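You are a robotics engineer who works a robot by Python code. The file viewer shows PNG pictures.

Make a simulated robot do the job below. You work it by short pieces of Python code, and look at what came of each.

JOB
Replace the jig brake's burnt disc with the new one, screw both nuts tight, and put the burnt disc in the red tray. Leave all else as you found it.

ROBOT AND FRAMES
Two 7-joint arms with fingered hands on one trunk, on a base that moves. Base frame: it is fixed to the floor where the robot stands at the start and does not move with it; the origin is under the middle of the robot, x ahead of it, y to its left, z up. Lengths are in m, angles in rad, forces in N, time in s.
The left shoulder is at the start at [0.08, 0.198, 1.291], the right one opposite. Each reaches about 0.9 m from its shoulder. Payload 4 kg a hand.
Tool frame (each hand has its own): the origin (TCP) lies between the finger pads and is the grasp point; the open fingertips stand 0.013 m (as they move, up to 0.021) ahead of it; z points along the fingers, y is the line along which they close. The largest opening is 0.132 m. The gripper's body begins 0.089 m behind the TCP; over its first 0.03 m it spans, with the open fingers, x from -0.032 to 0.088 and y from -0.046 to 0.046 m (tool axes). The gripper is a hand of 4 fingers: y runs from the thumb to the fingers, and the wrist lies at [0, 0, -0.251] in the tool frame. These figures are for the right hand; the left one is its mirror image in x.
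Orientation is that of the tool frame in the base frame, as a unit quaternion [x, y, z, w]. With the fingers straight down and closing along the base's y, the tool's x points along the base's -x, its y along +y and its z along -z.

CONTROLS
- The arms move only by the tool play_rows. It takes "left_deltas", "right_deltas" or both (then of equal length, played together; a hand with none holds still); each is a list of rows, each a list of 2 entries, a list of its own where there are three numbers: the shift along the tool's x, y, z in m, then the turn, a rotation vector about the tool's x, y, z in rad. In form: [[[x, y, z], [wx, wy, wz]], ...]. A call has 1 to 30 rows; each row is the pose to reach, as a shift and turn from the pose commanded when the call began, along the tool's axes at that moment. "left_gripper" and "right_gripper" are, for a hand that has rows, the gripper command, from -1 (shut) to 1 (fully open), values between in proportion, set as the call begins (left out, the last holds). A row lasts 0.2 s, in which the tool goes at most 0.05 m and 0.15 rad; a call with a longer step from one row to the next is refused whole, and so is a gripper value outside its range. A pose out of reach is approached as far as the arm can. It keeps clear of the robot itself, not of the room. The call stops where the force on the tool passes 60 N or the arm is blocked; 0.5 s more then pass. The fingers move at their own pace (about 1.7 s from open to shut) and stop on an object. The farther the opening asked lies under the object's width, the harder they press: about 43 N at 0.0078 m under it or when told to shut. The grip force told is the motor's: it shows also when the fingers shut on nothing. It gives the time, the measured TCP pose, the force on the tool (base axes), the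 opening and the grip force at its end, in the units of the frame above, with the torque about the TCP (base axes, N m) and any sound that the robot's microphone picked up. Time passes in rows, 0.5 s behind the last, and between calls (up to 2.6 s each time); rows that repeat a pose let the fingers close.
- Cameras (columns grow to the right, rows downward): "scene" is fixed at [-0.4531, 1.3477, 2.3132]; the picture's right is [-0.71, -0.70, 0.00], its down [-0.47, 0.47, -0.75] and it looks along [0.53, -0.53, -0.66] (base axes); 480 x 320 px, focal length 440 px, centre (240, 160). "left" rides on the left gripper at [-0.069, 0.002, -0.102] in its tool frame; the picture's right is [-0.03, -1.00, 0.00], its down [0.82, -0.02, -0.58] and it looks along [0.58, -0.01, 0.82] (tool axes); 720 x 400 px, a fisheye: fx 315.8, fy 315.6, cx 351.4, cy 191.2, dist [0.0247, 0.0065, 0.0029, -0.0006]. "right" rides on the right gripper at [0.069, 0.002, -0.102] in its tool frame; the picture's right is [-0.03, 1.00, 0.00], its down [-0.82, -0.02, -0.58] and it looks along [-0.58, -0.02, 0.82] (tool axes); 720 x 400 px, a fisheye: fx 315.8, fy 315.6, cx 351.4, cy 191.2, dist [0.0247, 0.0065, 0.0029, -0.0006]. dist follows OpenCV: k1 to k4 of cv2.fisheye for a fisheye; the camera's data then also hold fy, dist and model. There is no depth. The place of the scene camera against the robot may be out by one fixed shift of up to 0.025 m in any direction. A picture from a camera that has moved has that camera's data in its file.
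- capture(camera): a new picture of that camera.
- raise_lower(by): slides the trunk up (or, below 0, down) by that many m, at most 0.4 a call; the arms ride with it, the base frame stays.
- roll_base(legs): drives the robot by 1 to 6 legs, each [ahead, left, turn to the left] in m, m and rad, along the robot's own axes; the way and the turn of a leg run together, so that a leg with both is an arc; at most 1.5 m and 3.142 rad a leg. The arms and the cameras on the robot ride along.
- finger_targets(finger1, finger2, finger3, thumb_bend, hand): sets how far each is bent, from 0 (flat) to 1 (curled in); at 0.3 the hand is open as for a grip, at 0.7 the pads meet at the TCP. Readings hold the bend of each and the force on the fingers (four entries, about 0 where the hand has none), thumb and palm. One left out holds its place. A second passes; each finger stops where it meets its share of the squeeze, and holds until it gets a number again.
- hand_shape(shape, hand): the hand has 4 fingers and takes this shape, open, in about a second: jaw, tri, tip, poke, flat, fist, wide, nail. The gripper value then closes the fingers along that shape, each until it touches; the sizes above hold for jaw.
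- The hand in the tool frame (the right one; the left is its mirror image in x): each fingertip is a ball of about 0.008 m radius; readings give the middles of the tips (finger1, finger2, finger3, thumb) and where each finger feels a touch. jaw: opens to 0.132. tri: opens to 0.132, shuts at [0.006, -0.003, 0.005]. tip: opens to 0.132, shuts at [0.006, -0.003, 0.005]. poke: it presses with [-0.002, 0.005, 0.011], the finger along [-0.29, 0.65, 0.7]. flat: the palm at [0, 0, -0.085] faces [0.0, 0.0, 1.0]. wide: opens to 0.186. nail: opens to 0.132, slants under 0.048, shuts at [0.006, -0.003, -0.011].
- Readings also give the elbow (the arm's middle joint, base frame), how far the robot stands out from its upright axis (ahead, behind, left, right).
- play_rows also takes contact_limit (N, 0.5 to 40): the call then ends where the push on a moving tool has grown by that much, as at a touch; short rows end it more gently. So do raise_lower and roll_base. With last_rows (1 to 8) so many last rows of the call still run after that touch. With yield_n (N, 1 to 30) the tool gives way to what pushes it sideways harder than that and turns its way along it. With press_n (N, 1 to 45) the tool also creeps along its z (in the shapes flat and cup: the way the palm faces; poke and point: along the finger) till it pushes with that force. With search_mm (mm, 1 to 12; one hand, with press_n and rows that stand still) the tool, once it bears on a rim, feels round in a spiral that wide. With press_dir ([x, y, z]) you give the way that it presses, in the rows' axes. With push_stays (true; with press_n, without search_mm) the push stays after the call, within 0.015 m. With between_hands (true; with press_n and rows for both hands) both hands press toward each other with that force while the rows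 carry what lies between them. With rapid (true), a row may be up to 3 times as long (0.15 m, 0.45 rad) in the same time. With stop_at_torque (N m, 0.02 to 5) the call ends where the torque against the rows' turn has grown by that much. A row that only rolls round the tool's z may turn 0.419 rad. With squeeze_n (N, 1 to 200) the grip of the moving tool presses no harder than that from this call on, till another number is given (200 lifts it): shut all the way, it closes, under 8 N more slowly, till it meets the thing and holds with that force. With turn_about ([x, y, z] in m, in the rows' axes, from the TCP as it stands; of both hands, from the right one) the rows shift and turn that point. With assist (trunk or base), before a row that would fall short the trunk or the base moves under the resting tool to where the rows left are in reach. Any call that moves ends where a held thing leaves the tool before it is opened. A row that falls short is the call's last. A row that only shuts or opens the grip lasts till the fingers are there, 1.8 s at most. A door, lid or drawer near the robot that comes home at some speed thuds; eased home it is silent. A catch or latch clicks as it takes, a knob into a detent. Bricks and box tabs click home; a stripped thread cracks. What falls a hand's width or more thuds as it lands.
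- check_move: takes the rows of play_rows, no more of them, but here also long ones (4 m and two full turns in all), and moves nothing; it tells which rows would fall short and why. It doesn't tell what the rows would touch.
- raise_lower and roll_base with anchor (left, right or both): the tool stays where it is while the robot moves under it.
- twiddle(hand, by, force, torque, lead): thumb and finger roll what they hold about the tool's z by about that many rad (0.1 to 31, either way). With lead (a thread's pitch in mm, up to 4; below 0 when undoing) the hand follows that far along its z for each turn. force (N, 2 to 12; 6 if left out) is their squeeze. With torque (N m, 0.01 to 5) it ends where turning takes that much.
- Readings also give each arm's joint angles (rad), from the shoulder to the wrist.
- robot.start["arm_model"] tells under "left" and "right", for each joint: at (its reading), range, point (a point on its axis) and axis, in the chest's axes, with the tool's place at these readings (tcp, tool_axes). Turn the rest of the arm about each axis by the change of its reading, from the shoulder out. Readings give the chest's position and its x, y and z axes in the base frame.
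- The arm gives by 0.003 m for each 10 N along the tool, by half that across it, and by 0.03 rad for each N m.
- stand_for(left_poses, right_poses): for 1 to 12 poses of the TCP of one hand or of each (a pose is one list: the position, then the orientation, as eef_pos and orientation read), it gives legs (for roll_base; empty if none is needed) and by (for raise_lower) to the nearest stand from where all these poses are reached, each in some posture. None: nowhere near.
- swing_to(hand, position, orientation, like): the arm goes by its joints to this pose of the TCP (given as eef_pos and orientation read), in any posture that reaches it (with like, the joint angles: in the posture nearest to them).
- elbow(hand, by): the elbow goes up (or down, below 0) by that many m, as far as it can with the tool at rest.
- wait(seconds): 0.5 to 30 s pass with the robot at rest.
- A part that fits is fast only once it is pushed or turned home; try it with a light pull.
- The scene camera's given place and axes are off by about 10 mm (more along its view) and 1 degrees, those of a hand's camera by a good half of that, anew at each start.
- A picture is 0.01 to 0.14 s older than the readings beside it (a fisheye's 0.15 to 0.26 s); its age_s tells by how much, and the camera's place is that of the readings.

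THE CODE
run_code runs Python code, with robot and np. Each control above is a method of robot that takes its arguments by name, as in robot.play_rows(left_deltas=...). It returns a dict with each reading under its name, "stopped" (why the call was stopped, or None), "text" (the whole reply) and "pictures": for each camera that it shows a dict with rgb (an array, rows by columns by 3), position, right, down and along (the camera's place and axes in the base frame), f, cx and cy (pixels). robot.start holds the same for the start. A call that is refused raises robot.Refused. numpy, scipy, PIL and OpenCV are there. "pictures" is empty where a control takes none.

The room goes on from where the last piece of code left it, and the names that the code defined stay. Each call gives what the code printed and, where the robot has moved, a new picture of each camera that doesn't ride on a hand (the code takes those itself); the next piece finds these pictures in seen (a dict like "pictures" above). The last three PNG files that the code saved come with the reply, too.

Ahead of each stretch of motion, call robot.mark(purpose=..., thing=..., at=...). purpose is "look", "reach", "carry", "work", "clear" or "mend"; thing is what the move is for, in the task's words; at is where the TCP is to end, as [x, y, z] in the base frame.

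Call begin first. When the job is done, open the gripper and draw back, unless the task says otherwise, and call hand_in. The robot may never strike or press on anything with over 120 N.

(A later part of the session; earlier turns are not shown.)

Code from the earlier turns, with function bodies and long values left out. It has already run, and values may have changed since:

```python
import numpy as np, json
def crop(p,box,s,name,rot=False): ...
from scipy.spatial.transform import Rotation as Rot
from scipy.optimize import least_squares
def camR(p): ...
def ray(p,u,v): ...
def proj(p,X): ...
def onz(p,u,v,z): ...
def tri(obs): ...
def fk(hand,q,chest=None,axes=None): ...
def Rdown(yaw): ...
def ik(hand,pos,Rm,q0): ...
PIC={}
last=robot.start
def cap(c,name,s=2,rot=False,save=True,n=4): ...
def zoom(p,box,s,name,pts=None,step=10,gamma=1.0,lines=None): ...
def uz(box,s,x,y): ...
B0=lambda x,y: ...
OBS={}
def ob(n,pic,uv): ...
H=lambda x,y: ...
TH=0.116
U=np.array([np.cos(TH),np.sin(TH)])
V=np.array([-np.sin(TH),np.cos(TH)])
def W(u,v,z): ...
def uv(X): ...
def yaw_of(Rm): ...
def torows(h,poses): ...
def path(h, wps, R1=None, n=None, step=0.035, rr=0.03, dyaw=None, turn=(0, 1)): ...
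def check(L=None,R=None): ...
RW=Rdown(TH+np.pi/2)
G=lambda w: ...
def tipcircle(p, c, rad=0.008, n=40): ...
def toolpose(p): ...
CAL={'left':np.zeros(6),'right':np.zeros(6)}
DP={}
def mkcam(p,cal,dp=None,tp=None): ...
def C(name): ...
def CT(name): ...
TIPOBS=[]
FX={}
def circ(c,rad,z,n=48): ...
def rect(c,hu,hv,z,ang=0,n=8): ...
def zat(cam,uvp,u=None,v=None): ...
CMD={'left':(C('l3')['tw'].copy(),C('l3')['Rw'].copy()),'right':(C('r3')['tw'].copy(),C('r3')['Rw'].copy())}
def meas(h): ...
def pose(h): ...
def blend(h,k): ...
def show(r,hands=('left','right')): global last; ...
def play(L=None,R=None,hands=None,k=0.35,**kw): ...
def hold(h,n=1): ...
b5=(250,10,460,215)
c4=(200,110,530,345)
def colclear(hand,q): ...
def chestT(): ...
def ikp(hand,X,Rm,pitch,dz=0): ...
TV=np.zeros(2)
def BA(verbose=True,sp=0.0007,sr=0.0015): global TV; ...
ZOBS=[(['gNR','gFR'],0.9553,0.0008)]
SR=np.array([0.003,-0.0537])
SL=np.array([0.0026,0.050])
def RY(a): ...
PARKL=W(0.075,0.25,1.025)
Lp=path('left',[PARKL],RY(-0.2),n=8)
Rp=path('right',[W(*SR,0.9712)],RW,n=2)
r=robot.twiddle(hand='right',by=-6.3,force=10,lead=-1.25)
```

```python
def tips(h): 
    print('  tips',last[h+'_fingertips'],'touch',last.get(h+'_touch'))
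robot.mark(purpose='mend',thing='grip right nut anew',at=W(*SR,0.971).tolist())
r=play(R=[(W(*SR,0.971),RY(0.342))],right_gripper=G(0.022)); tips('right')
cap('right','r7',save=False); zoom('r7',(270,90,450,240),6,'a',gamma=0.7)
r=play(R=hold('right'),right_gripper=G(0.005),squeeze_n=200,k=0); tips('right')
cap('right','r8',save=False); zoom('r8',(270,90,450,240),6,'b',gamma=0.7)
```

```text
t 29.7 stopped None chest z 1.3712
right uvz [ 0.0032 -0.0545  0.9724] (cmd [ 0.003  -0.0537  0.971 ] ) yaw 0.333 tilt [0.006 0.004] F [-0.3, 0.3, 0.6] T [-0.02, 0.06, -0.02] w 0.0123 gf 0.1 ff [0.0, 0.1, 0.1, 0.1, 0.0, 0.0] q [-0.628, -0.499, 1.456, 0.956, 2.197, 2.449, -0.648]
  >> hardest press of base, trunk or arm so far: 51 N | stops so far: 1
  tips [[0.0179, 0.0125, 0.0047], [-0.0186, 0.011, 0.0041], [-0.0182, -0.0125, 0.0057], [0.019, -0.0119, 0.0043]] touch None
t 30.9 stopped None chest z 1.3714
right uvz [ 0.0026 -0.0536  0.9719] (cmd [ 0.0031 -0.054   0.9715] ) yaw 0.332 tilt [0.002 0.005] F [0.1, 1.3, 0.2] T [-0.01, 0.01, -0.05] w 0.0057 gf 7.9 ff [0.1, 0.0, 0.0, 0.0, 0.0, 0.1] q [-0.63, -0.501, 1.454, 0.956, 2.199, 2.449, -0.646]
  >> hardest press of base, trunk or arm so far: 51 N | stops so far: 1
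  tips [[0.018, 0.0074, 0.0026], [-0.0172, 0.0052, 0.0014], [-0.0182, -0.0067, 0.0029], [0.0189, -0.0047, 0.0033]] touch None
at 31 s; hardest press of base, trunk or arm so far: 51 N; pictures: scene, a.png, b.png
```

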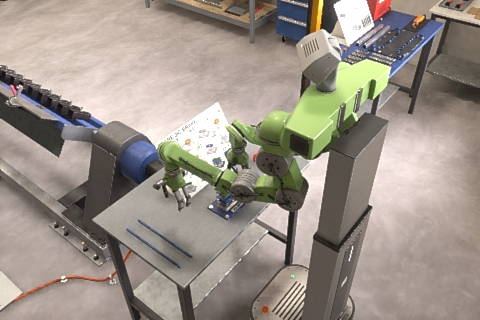

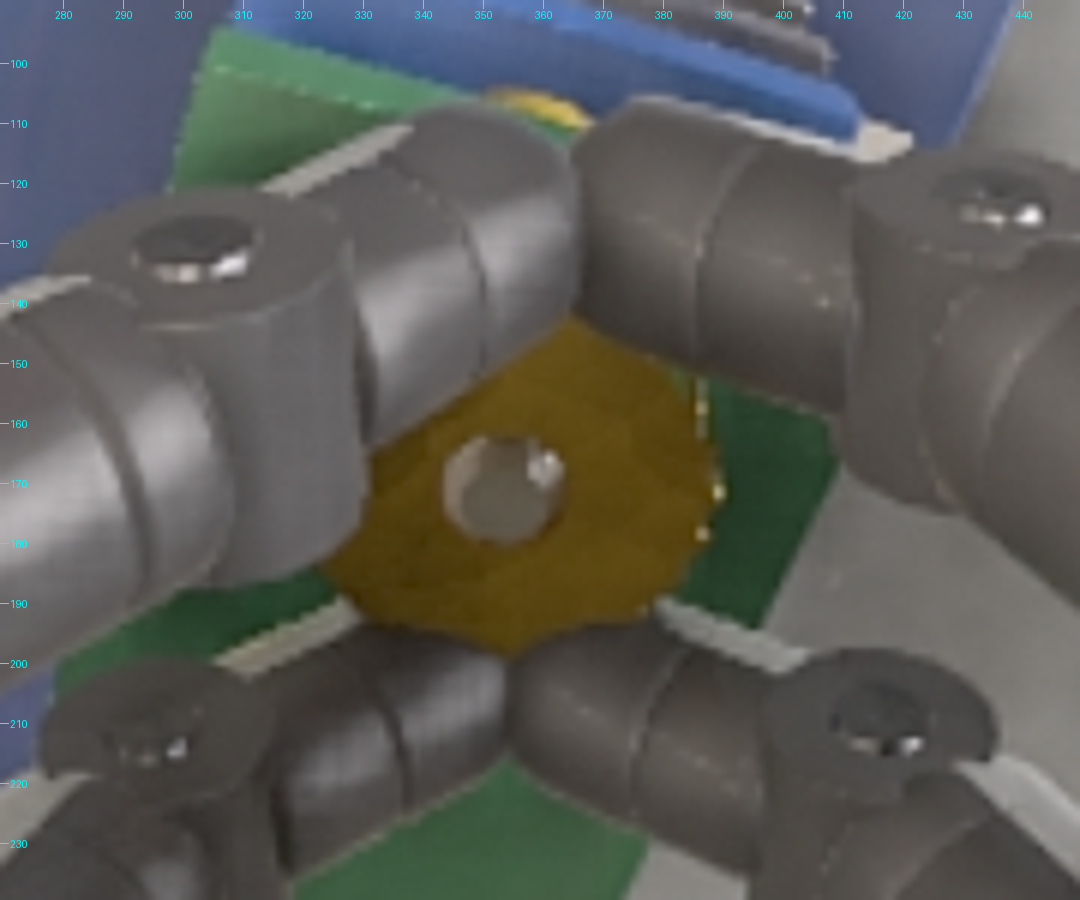

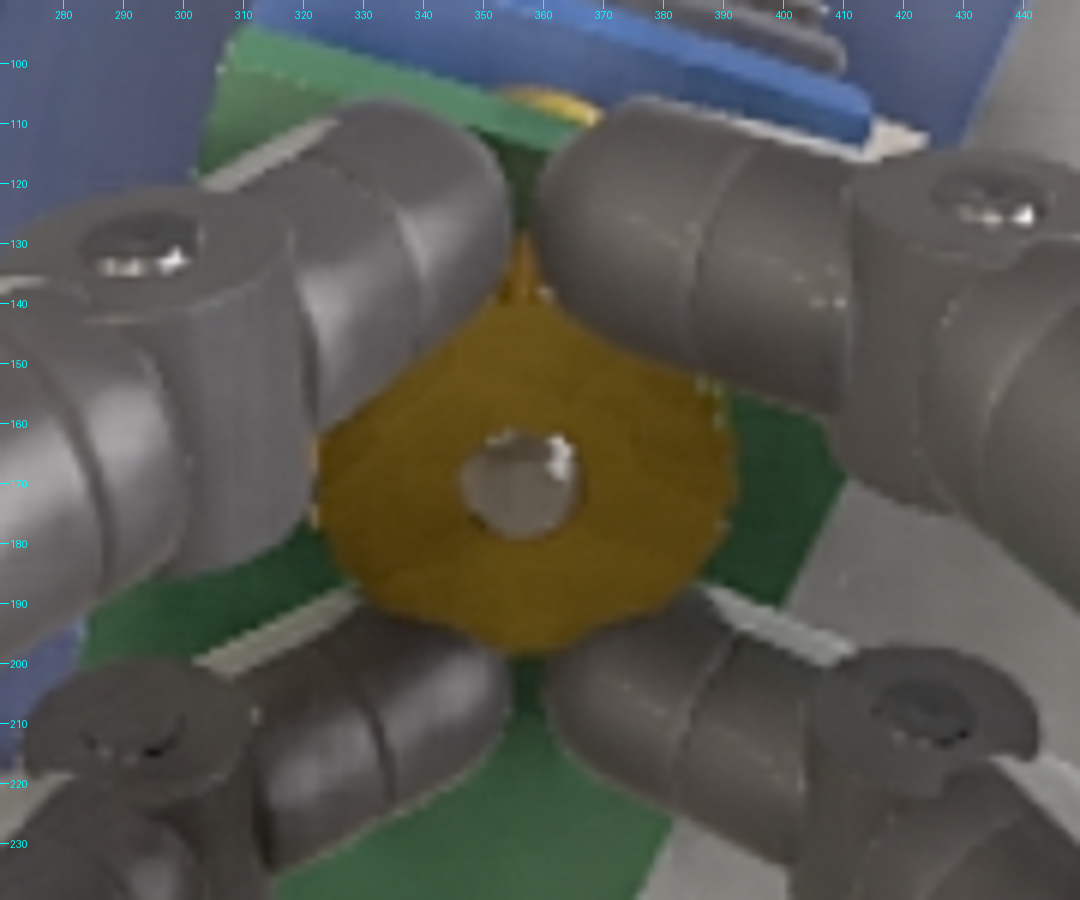

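```python
robot.mark(purpose='work',thing='unscrew right nut',at=W(*SR,0.972).tolist())
p0,R0=CMD['right']
def rollrows(h,ang,dz=0,step=0.4,n=None):
    p0,R0=CMD[h]; n=n or max(1,int(np.ceil(abs(ang)/step)))
    return [(p0+R0[:,2]*(-dz)*k/n,R0@Rot.from_rotvec([0,0,-ang*k/n]).as_matrix()) for k in range(1,n+1)]
r=play(R=rollrows('right',0.5,n=4),k=0); tips('right'); print(r['right_bend'])
cap('right','r9',save=False); zoom('r9',(270,90,450,240),6,'a',gamma=0.7)
cap('left','l9',save=False); zoom('l9',(290,320,400,400),10,'b',gamma=0.7)
```

```text
t 32.2 stopped None chest z 1.3696
right uvz [ 0.0029 -0.0534  0.9718] (cmd [ 0.0031 -0.054   0.9715] ) yaw 0.834 tilt [0.001 0.002] F [0.6, -0.3, 0.8] T [0.0, -0.07, -0.03] w 0.0045 gf 0.9 ff [0.3, 0.4, 0.2, 0.0, 1.1, 0.0] q [-0.63, -0.52, 1.515, 0.897, 2.222, 2.417, -1.126]
  >> hardest press of base, trunk or arm so far: 51 N | stops so far: 1
  tips [[0.018, 0.0088, 0.0041], [-0.0183, 0.0078, 0.0049], [-0.0179, -0.0087, 0.0053], [0.0178, -0.0086, 0.004]] touch [None, [-0.012, 0.0044, 0.0045], None, [0.0128, -0.0057, 0.0036]]
[0.7, 0.7, 0.7, 0.68]
at 32 s; hardest press of base, trunk or arm so far: 51 N; pictures: scene, a.png, b.png
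```

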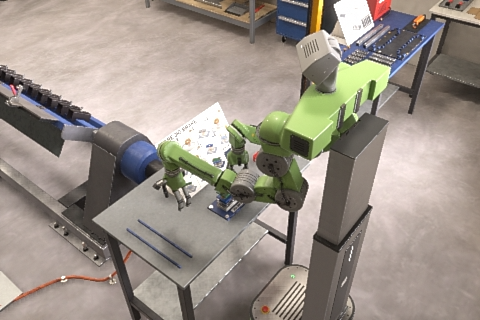

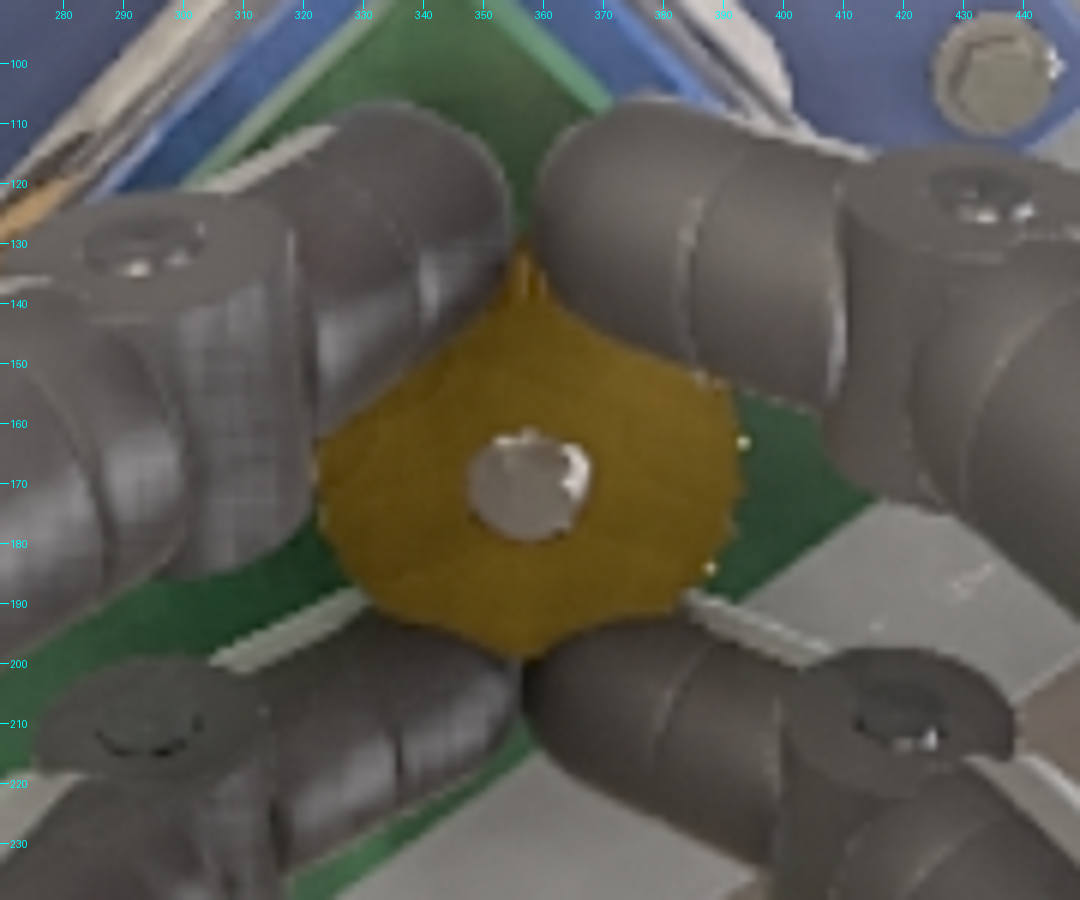

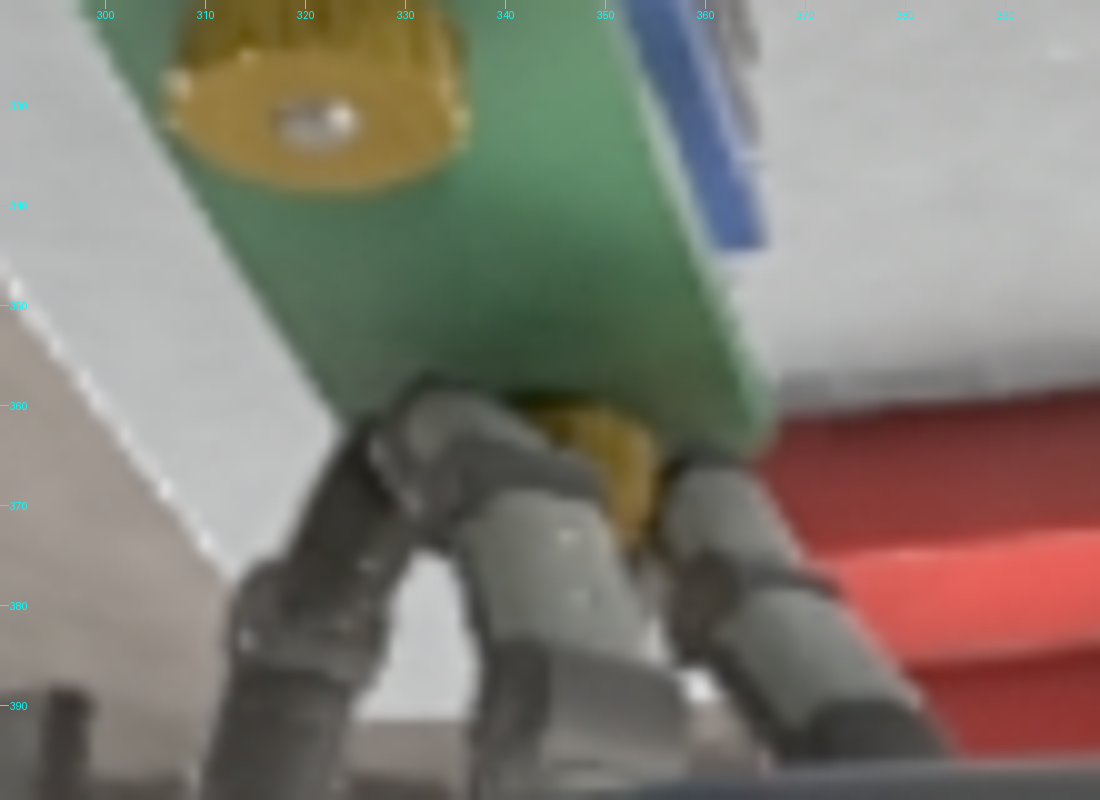

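```python
PX=np.array([0.018,0,0])
def pinchpose(c,z,yaw):
    Rm=RY(yaw); return (W(c[0],c[1],z)-Rm@PX,Rm)
robot.mark(purpose='mend',thing='pinch right nut between thumb and finger',at=pinchpose(SR,0.972,0.83)[0].tolist())
pp=pinchpose(SR,0.972,0.83)
r=play(R=hold('right',3)+path('right',[pp[0]],pp[1],n=4),right_gripper=G(0.042)); tips('right')
cap('right','r10',save=False); zoom('r10',(250,70,470,240),5,'a',gamma=0.7,lines=[proj(CT('r10'),np.array([[0.018+0.0143*np.cos(a),0.0143*np.sin(a),0.002] for a in np.linspace(0,6.283,40)]))])
```

```text
t 34.6 stopped None chest z 1.3695
right uvz [-0.0101 -0.0408  0.972 ] (cmd [-0.0103 -0.0416  0.972 ] ) yaw 0.824 tilt [-0.001  0.001] F [0.2, -0.2, 0.0] T [0.04, 0.0, 0.03] w 0.0414 gf 0.0 ff [0.1, 0.1, 0.0, 0.0, 0.0, 0.0] q [-0.677, -0.532, 1.513, 0.915, 2.21, 2.431, -1.079]
  >> hardest press of base, trunk or arm so far: 51 N | stops so far: 1
  tips [[0.0175, 0.0288, 0.0052], [-0.0182, 0.029, 0.0041], [-0.0185, -0.0294, 0.0061], [0.0182, -0.0288, 0.0047]] touch None
at 35 s; hardest press of base, trunk or arm so far: 51 N; pictures: scene, a.png
```

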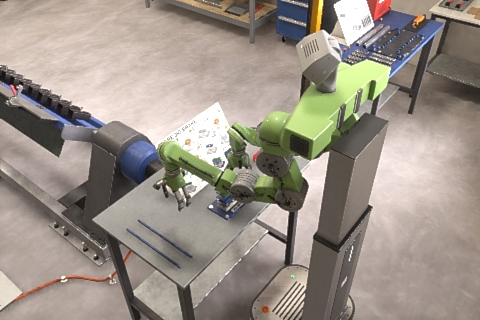

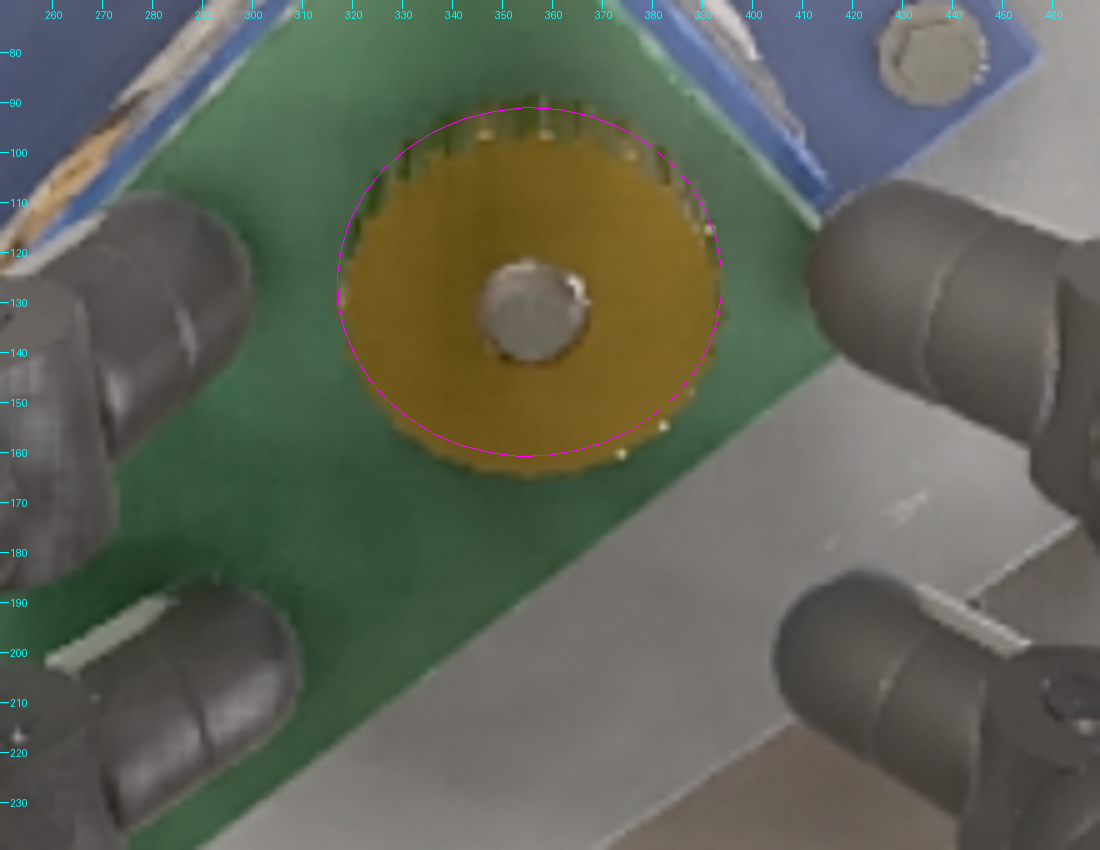

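```python
def intool(name,uvp,z):
    o,d=ray(CT(name),*uvp); return o+d*(z-o[2])/d[2]
bb=(250,70,470,240)
print(intool('r10',uz(bb,5,533,316),0.0013),uv(onz(C('r10'),*uz(bb,5,533,316),0.9707)))
print('nut top centre',intool('r10',uz(bb,5,531,134),0.0022),intool('r10',uz(bb,5,531,478),0.0022))
robot.mark(purpose='work',thing='unscrew right nut',at=pinchpose(SR,0.972,2.45)[0].tolist())
r=play(R=hold('right',4),right_gripper=-1,squeeze_n=20,k=0); tips('right'); print(r['right_bend'],r.get('right_mean force'))
cap('right','r11',save=False); zoom('r11',bb,5,'a',gamma=0.7)
```

```text
[0.0163 0.0002 0.0013] [ 0.0018 -0.052   0.9707]
nut top centre [0.0303 0.0003 0.0022] [ 0.0016 -0.0002  0.0022]
t 36.5 stopped None chest z 1.3695
right uvz [-0.01   -0.041   0.9719] (cmd [-0.0102 -0.0413  0.972 ] ) yaw 0.823 tilt [-0.002  0.001] F [0.3, 1.1, -0.3] T [-0.01, 0.04, 0.02] w 0.0147 gf 20.3 ff [3.0, 0.1, 0.0, 0.1, 3.7, 0.0] q [-0.675, -0.532, 1.513, 0.915, 2.211, 2.431, -1.079]
  >> hardest press of base, trunk or arm so far: 51 N | stops so far: 1
  tips [[0.0183, 0.0198, 0.0049], [-0.0174, 0.0066, 0.0056], [-0.0175, -0.0053, 0.0059], [0.0184, -0.0203, 0.0055]] touch [[0.0164, 0.014, 0.0051], None, None, [0.0181, -0.0144, 0.0053]]
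[0.63, 0.7, 0.71, 0.63] [0.04, 0.0, 0.13]
at 36 s; hardest press of base, trunk or arm so far: 51 N; pictures: scene, a.png
```

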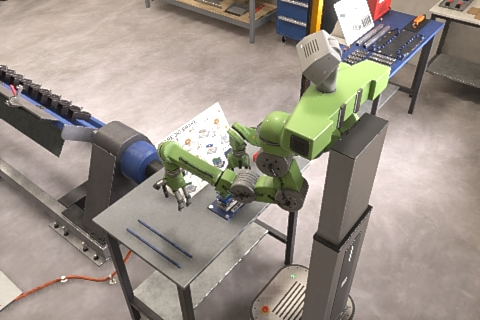

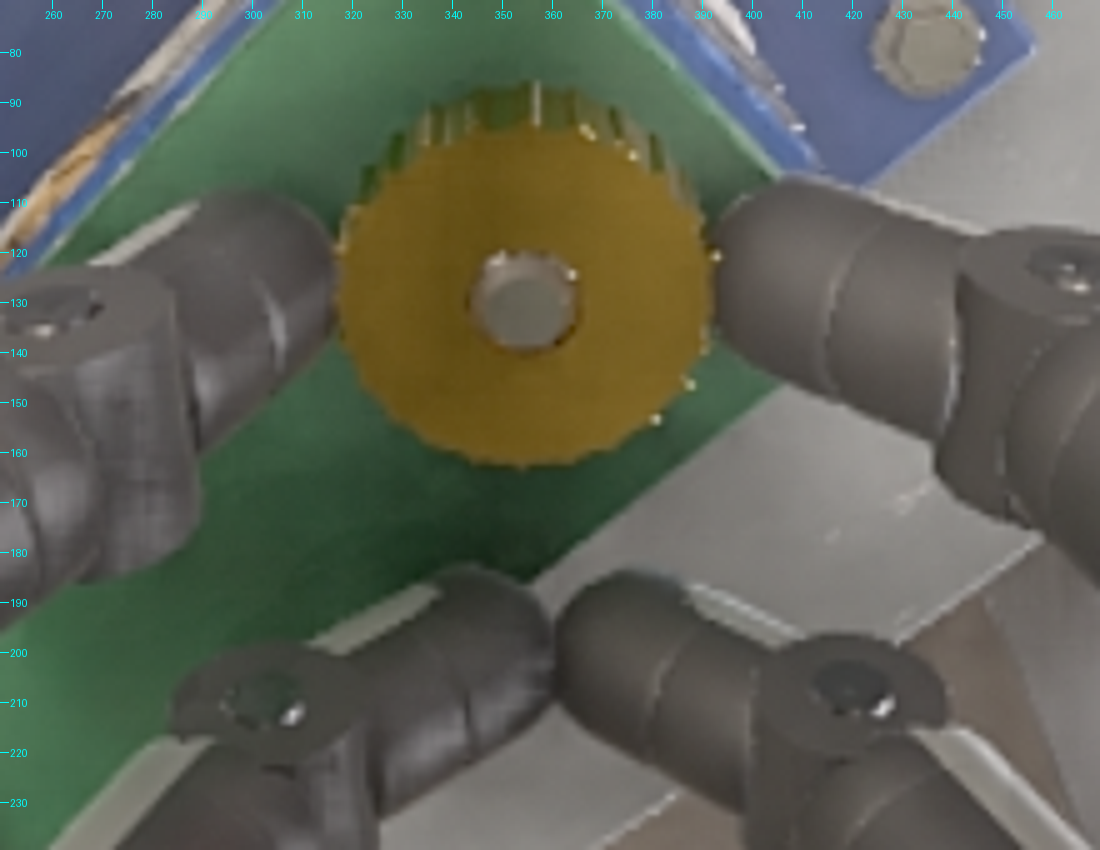

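```python
def turn(h,ang,dz=0.0,piv=(0.018,0,0),step=0.25,pre=0,post=0,shift=None,quiet=False,**kw):
    # ang>0: anticlockwise seen from above; dz>0: up; shift: world offset added gradually
    p0,R0=CMD[h]; piv=np.array(piv,float); n=max(1,int(np.ceil(abs(ang)/step)))
    if n>=4:
        n+=1; w=np.ones(n); w[0]=w[-1]=0.5
    else: w=np.ones(n)
    fr=np.r_[np.zeros(pre),np.cumsum(w)/w.sum(),np.ones(post)]
    sh=np.array([0,0,-dz])+(R0.T@np.array(shift) if shift is not None else 0)
    rows=[[(sh*f).tolist(),[0,0,float(-ang*f)]] for f in fr]
    r=robot.play_rows(**{h+'_deltas':rows},turn_about=piv.tolist(),**kw)
    R1=R0@Rot.from_rotvec([0,0,-ang]).as_matrix(); CMD[h]=(p0+R0@(piv+sh)-R1@piv,R1)
    show(r,[h])
    if r['stopped'] or 'press_n' in kw or 'yield_n' in kw: blend(h,1.0)
    p,Rm=meas(h); F=np.array(r.get(h+'_mean force',r[h+'_force'])); T=np.array(r[h+'_ft_torque'])
    print('  pivot uvz',uv(p+Rm@piv),'F uvz',np.array([F[:2]@U,F[:2]@V,F[2]]).round(1),'Tz about pivot %.3f'%((T-np.cross(Rm@piv,F))[2]))
    return r
r=turn('right',1.55,dz=0.0003,piv=(0.017,0,0),step=0.14,pre=2,post=2,squeeze_n=200,right_gripper=-1); tips('right')
cap('right','r12',save=False); zoom('r12',bb,5,'a',gamma=0.7)
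```

```text
t 40.4 stopped None chest z 1.3677
right uvz [-0.0013 -0.065   0.9777] (cmd [-0.0094 -0.0651  0.9723] ) yaw 2.370 tilt [0.022 0.002] F [13.6, 1.0, 8.0] T [0.06, -0.26, -0.1] w 0.0027 gf 17.1 ff [20.2, 0.0, 0.0, 0.1, 0.0, 0.0] q [-0.625, -0.663, 1.689, 0.833, 2.271, 2.325, -2.606]
  >> hardest press of base, trunk or arm so far: 51 N | stops so far: 1
  pivot uvz [ 0.0105 -0.0528  0.978 ] F uvz [12.6  1.9  8.9] Tz about pivot 0.031
  tips [[0.0179, 0.0106, 0.0042], [-0.018, 0.0053, 0.0055], [-0.0174, -0.0034, 0.0049], [0.0187, 0.0001, -0.0007]] touch [[0.017, 0.0071, 0.0083], None, None, None]
at 40 s; hardest press of base, trunk or arm so far: 51 N; pictures: scene, a.png
```

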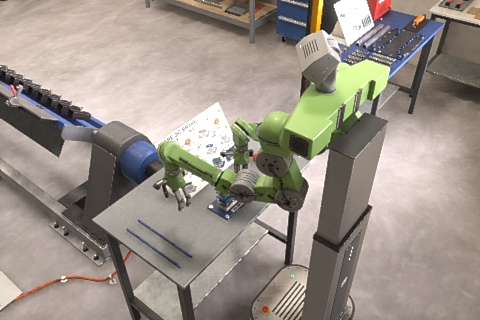

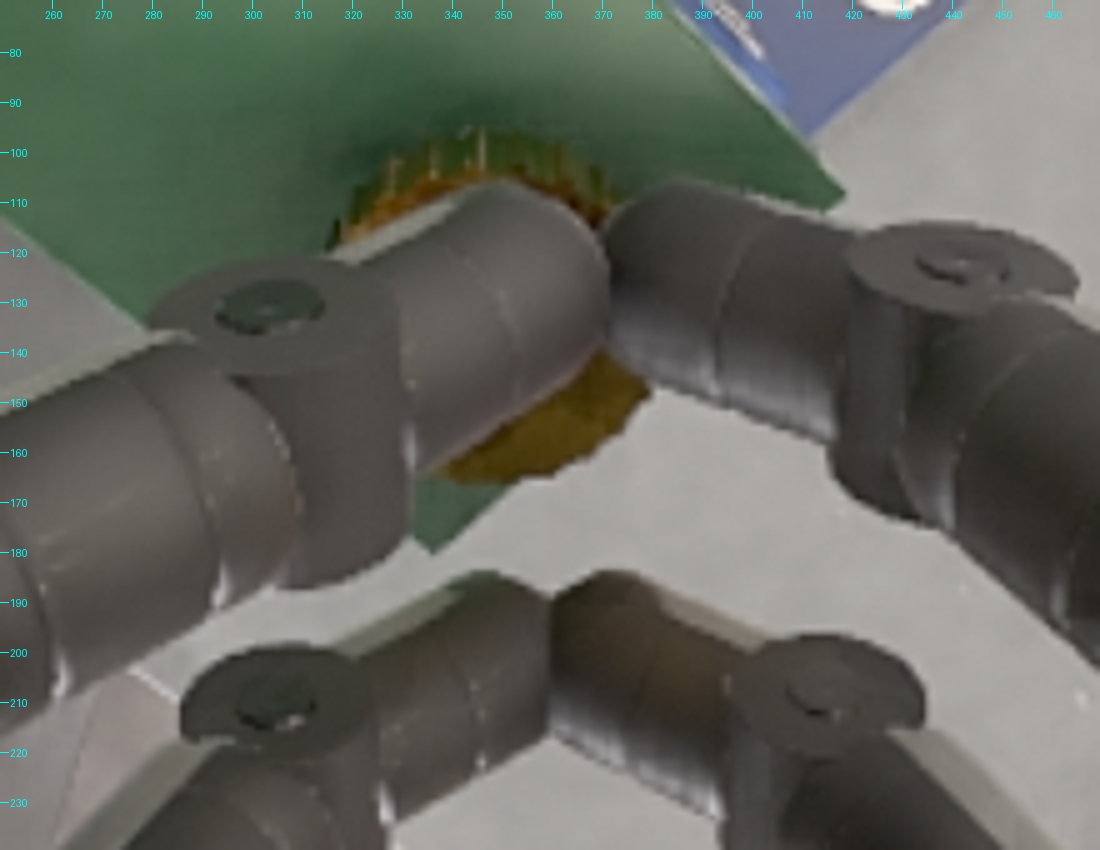

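```python
robot.mark(purpose='mend',thing='open and wind back over right nut',at=pinchpose(SR,0.979,-2.8)[0].tolist())
r=turn('right',0.0,dz=0.006,piv=(0.017,0,0),post=3,right_gripper=G(0.042)); tips('right')
cap('right','r13',save=False); zoom('r13',bb,5,'a',gamma=0.7)
```

```text
t 41.7 stopped None chest z 1.3675
right uvz [-0.0083 -0.0657  0.9777] (cmd [-0.0094 -0.0651  0.9783] ) yaw 2.376 tilt [ 0.    -0.003] F [0.2, -1.0, 0.0] T [0.04, 0.0, -0.04] w 0.0419 gf 0.1 ff [0.0, 0.1, 0.0, 0.0, 0.0, 0.1] q [-0.627, -0.658, 1.682, 0.834, 2.253, 2.365, -2.634]
  >> hardest press of base, trunk or arm so far: 51 N | stops so far: 1
  pivot uvz [ 0.0035 -0.0534  0.9777] F uvz [ 0.8 -0.   0.4] Tz about pivot -0.030
  tips [[0.0178, 0.031, 0.0051], [-0.0185, 0.0288, 0.005], [-0.0186, -0.0287, 0.0057], [0.0177, -0.0284, 0.0051]] touch None
at 42 s; hardest press of base, trunk or arm so far: 51 N; pictures: scene, a.png
```

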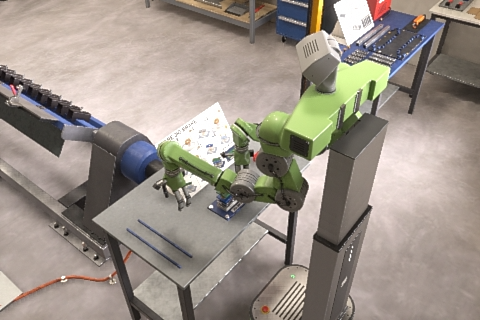

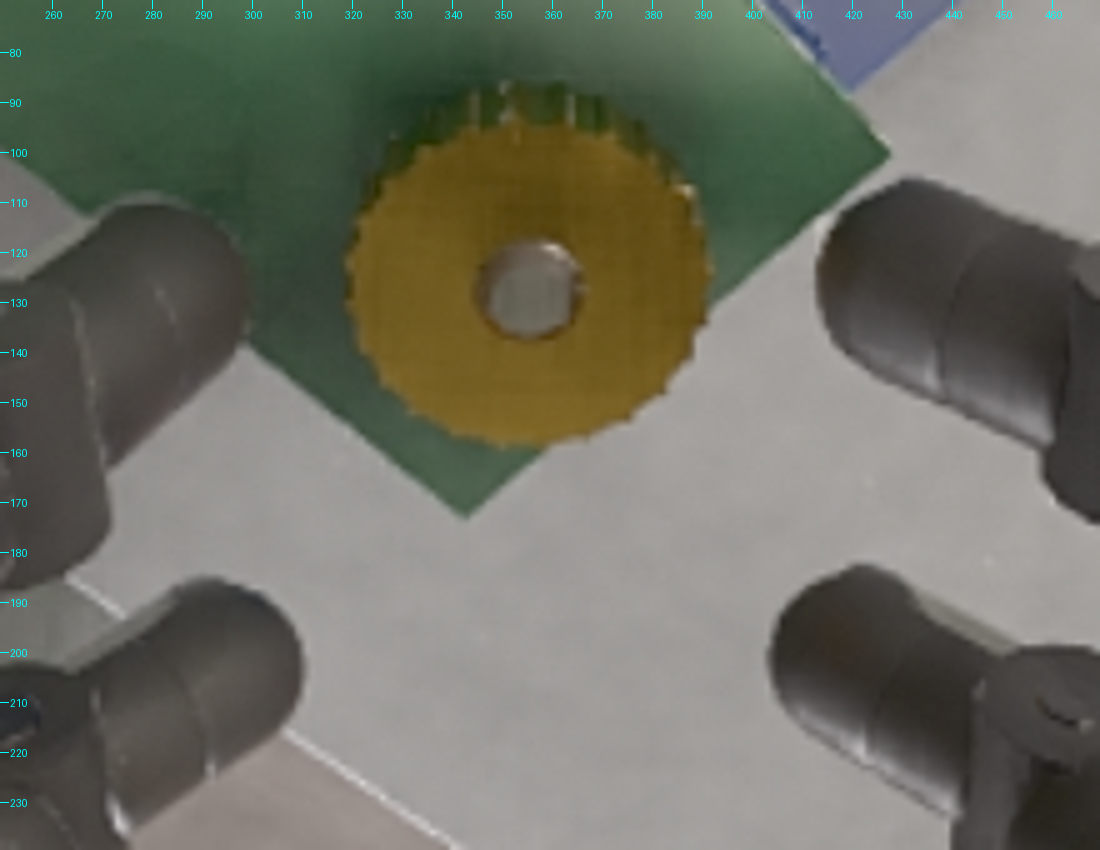

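```python
ob('studR','r13',uz(bb,5,529,293)); ob('studR','r10',uz(bb,5,533,316)); ob('gFR','r13',uz(bb,5,466,519)); ob('gNR','r13',uz(bb,5,890,155))
print(uv(onz(C('r13'),*uz(bb,5,529,293),0.9707)),uv(onz(C('r13'),*uz(bb,5,466,519),0.955)),uv(onz(C('r13'),*uz(bb,5,890,155),0.955)))
BA()
SR=uv(FX['studR'])[:2]; SL=uv(FX['studL'])[:2]; SC=(SR+SL)/2
def pivpos(h,piv=PX): return CMD[h][0]+CMD[h][1]@np.array(piv)
def cyaw(h):
    # unwrapped yaw relative to RW, from joint 7
    y=(yaw_of(CMD[h][1])-TH-np.pi/2+np.pi)%(2*np.pi)-np.pi
    g=-0.27-last['right_joint angles'][6] if h=='right' else y
    return y+2*np.pi*np.round((g-y)/(2*np.pi))
robot.mark(purpose='reach',thing='right nut, next stroke',at=pinchpose(SR,0.97,-2.85)[0].tolist())
try:
    r=turn('right',-2.85-cyaw('right'),step=0.4,shift=W(*SR,0.9735)-pivpos('right'))
except robot.Refused as e: print('refused',e)
```

```text
[ 0.0025 -0.0544  0.9707] [-0.0237 -0.0725  0.955 ] [ 0.029  -0.0721  0.955 ]
cost 1076.8325738657209 rms 9.815523939339055
[('l2', 'gNR', [-1.0, -1.6]), ('l2', 'gFR', [0.6, 2.2]), ('r0', 'gNL', [0.1, -1.6]), ('r0', 'gFR', [1.5, 0.3]), ('r0', 'lab4', [-1.0, 1.0]), ('r1', 'gFR', [-0.5, -1.6]), ('r13', 'gNR', [-85.0, 68.6]), ('r13', 'gFR', [80.3, -68.4]), ('r3', 'gNR', [-2.0, -0.8]), ('r3', 'gFR', [4.3, -0.1]), ('r3', 'tip', [0.3, -0.3]), ('r3', 'tip', [1.2, 0.6]), ('r3', 'tip', [1.0, -0.7]), ('r3', 'tip', [-0.2, -1.4]), ('r4', 'tip', [-1.0, 1.2]), ('r4', 'tip', [-1.1, 0.9]), ('r4', 'tip', [-0.4, 0.1]), ('r4', 'tip', [-1.2, -0.2]), ('l4', 'tip', [-0.3, 0.7]), ('l4', 'tip', [-0.1, 0.4]), ('l4', 'tip', [-0.3, -0.4]), ('l4', 'tip', [0.4, -0.8])]
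{'left': array([-0.0021,  0.0039, -0.0039, -0.0003, -0.0038,  0.013 ]), 'right': array([-0.0005, -0.0024, -0.0037, -0.0006, -0.016 , -0.0024])} [ 0.0003 -0.0014]
studR [ 0.0026 -0.0538  0.9708] 7
studL [0.0023 0.0499 0.9706] 7
gNR [-0.0234 -0.0714  0.9528] 5
gNL [-0.0246  0.0679  0.9554] 7
gFL [0.029  0.0685 0.9551] 7
gFR [ 0.0273 -0.0715  0.9564] 6
tabL [-0.1384  0.4577  0.8489] 6
rail1 [-0.0689  0.3365  0.8565] 7
rail2 [-0.0691  0.4011  0.8563] 7
scr1 [-0.0537 -0.2186  0.8489] 2
rail1f [0.2496 0.338  0.8599] 2
rail2f [0.2512 0.4027 0.8579] 2
{'l0': [0.2, -0.0, 0.0], 'l1': [-0.1, -0.4, 0.1], 'l2': [0.3, 0.1, -0.1], 'l3': [-0.6, 0.3, 0.1], 'l4': [-0.3, -0.6, -0.2], 'r0': [-0.1, 0.1, -0.3], 'r1': [-0.2, 0.5, 0.2], 'r10': [0.5, -1.2, -0.5], 'r13': [0.6, 1.3, 2.7], 'r2': [1.2, 0.1, -0.4], 'r3': [-0.9, 0.2, 0.0], 'r4': [-0.6, -0.3, 0.1]}
refused row 1 steps farther than a row can; nothing moved
at 42 s; hardest press of base, trunk or arm so far: 51 N; pictures: scene
```

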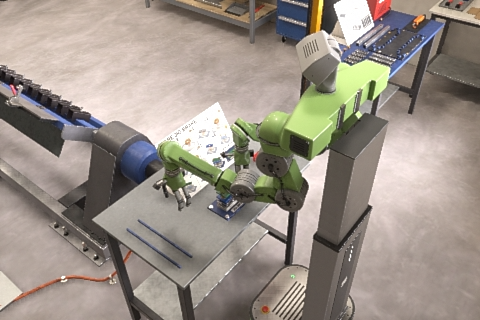

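```python
ob('gNR','r13',uz(bb,5,466,519)); ob('gFR','r13',uz(bb,5,890,155))
BA()
SR=uv(FX['studR'])[:2]; SL=uv(FX['studL'])[:2]; SC=(SR+SL)/2
r=turn('right',-2.85-cyaw('right'),step=0.35,shift=W(*SR,0.9735)-pivpos('right'),rapid=True,post=1)
blend('right',0.35)
cap('right','r14',save=False); zoom('r14',bb,5,'a',gamma=0.7)
```

```text
cost 58.6043575831878 rms 0.4129128711982113
[('r0', 'gNL', [0.0, -1.7]), ('r0', 'lab4', [-1.0, 1.1]), ('r2', 'gFR', [0.5, 1.8]), ('r3', 'tip', [0.1, -0.5]), ('r3', 'tip', [1.4, 0.4]), ('r3', 'tip', [0.9, -0.6]), ('r3', 'tip', [-0.1, -1.3]), ('r4', 'tip', [-1.0, 0.9]), ('r4', 'tip', [-1.1, 0.7]), ('r4', 'tip', [-0.4, 0.2]), ('r4', 'tip', [-1.2, 0.0]), ('l4', 'tip', [-0.1, 0.7]), ('l4', 'tip', [-0.2, 0.4]), ('l4', 'tip', [-0.2, -0.3]), ('l4', 'tip', [0.3, -0.7])]
{'left': array([-0.0021,  0.0039, -0.0038, -0.0001, -0.0037,  0.0125]), 'right': array([-0.0009, -0.0025, -0.0032, -0.0008, -0.0157, -0.003 ])} [ 0.0002 -0.0015]
studR [ 0.0027 -0.0536  0.9707] 7
studL [0.0024 0.0499 0.9705] 7
gNR [-0.024  -0.0716  0.9542] 5
gNL [-0.0245  0.0679  0.9554] 7
gFL [0.0292 0.0686 0.9551] 7
gFR [ 0.0294 -0.0713  0.9551] 6
tabL [-0.1385  0.4577  0.8488] 6
rail1 [-0.0689  0.3365  0.8564] 7
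rail2 [-0.0692  0.4011  0.8562] 7
scr1 [-0.0533 -0.2184  0.8487] 2
rail1f [0.2492 0.3381 0.8601] 2
rail2f [0.2508 0.4026 0.8581] 2
{'l0': [0.3, -0.0, 0.0], 'l1': [-0.0, -0.4, 0.2], 'l2': [0.3, 0.1, -0.0], 'l3': [-0.6, 0.2, 0.1], 'l4': [-0.3, -0.6, -0.2], 'r0': [-0.0, 0.2, 0.1], 'r1': [-0.2, 0.5, 0.4], 'r10': [0.7, -1.1, -0.5], 'r13': [-0.1, 0.7, -0.0], 'r2': [1.5, 0.5, -0.5], 'r3': [-0.9, 0.0, 0.4], 'r4': [-0.4, -0.3, 0.5]}
t 45.3 stopped None chest z 1.3675
right uvz [ 0.0084 -0.0707  0.9739] (cmd [ 0.0079 -0.0709  0.9735] ) yaw -2.855 tilt [-0.     0.005] F [-0.9, 0.4, 0.0] T [0.02, 0.03, -0.02] w 0.0419 gf 0.1 ff [0.1, 0.0, 0.0, 0.1, 0.1, 0.0] q [-0.583, -0.436, 1.295, 1.138, 2.039, 2.649, 2.334]
  >> hardest press of base, trunk or arm so far: 51 N | stops so far: 1
  pivot uvz [ 0.0033 -0.0534  0.974 ] F uvz [-0.8  0.5  0. ] Tz about pivot -0.032
at 45 s; hardest press of base, trunk or arm so far: 51 N; pictures: scene, a.png
```

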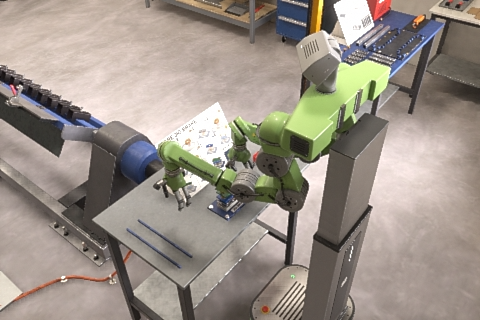

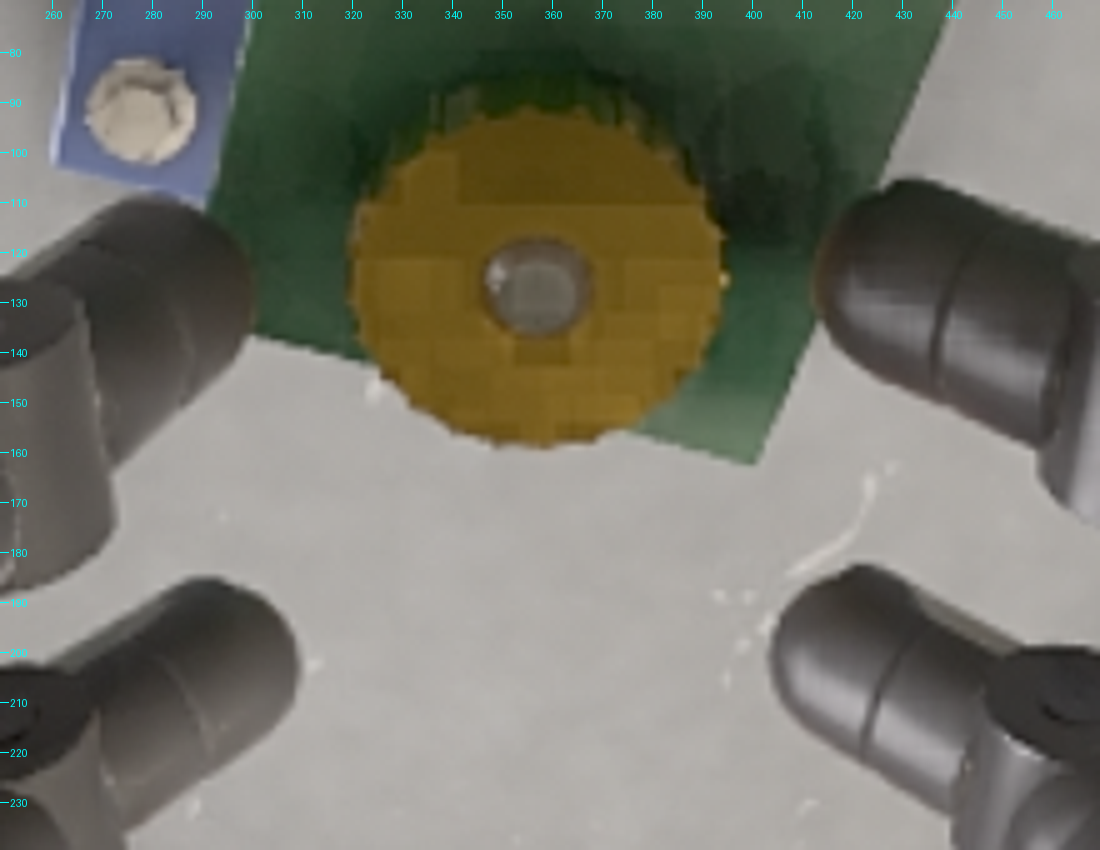

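```python
robot.mark(purpose='work',thing='unscrew right nut',at=pinchpose(SR,0.971,2.4)[0].tolist())
p,Rm=CMD['right']
r=play(R=[(p-[0,0,0.0038],Rm)]*7,right_gripper=-1,squeeze_n=25,k=0); tips('right'); print(r['right_bend'],r.get('right_mean force'))
cap('right','r15',save=False); zoom('r15',bb,5,'a',gamma=0.7)
cap('left','l15',save=False); zoom('l15',(290,320,400,400),10,'b',gamma=0.7)
```

```text
t 47.2 stopped None chest z 1.3675
right uvz [ 0.008  -0.0722  0.9698] (cmd [ 0.0081 -0.0708  0.9698] ) yaw -2.849 tilt [-0.001  0.004] F [-0.5, -0.1, 0.1] T [-0.02, 0.0, 0.02] w 0.0141 gf 3.4 ff [2.8, 0.0, 0.0, 0.0, 3.2, 0.0] q [-0.583, -0.433, 1.276, 1.148, 2.049, 2.637, 2.339]
  >> hardest press of base, trunk or arm so far: 51 N | stops so far: 1
  tips [[0.0179, 0.0194, 0.0053], [-0.0185, 0.0069, 0.0051], [-0.0184, -0.0059, 0.0049], [0.0187, -0.0196, 0.0046]] touch [[0.0164, 0.0135, 0.0056], None, None, [0.0185, -0.0127, 0.0055]]
[0.63, 0.71, 0.71, 0.63] [-0.39, 0.06, 0.22]
at 47 s; hardest press of base, trunk or arm so far: 51 N; pictures: scene, a.png, b.png
```

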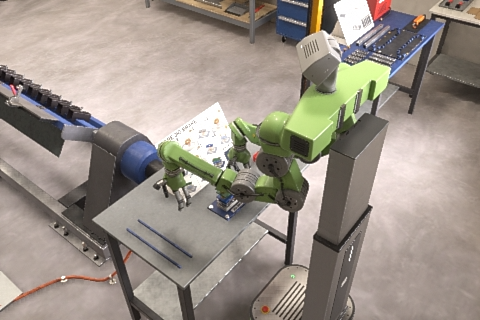

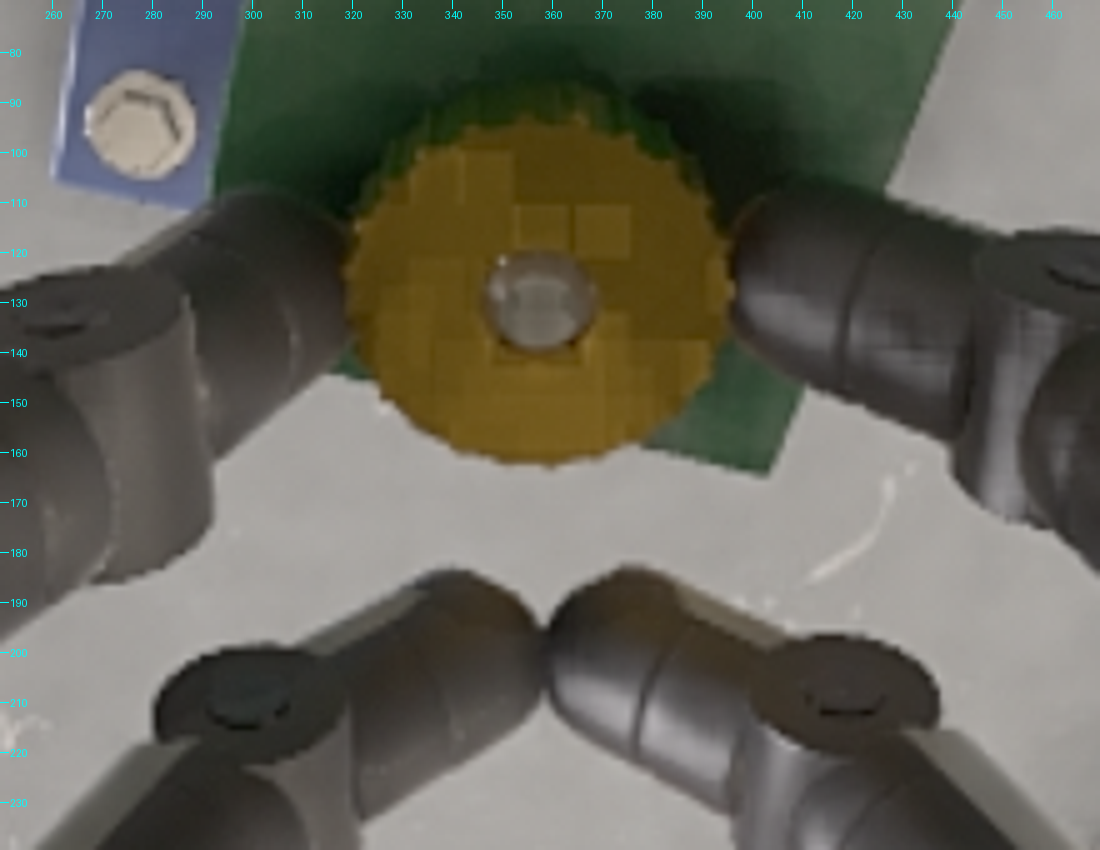

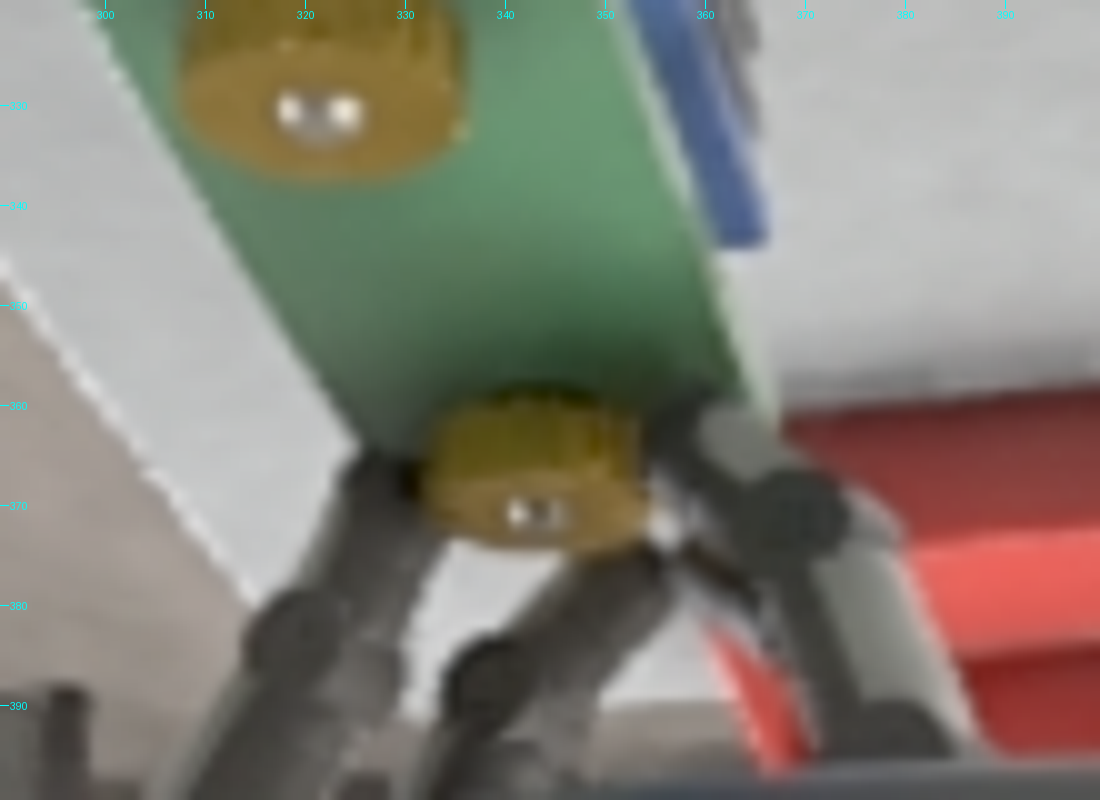

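```python
r=turn('right',0.5,dz=0.0,piv=(0.018,0,0),step=0.1,pre=1); tips('right'); print(r['right_bend'])
cap('right','r16',save=False); zoom('r16',bb,5,'a',gamma=0.7)
```

```text
t 48.9 stopped None chest z 1.3675
right uvz [ 0.0146 -0.068   0.9701] (cmd [ 0.0157 -0.0662  0.9698] ) yaw -2.366 tilt [-0.001  0.002] F [-0.6, 0.4, 0.3] T [-0.01, 0.0, -0.31] w 0.0141 gf 24.6 ff [24.8, 0.1, 0.1, 0.0, 25.4, 0.0] q [-0.583, -0.428, 1.332, 1.056, 2.112, 2.559, 1.918]
  >> hardest press of base, trunk or arm so far: 51 N | stops so far: 1
  pivot uvz [ 0.002  -0.0551  0.9701] F uvz [-0.5  0.5  0.3] Tz about pivot -0.311
  tips [[0.0188, 0.0176, 0.005], [-0.0179, 0.0049, 0.0049], [-0.0179, -0.0048, 0.0052], [0.0202, -0.0165, 0.0031]] touch [[0.0187, 0.0144, 0.0038], None, None, [0.0193, -0.0127, 0.0043]]
[0.64, 0.71, 0.72, 0.63]
at 49 s; hardest press of base, trunk or arm so far: 51 N; pictures: scene, a.png
```

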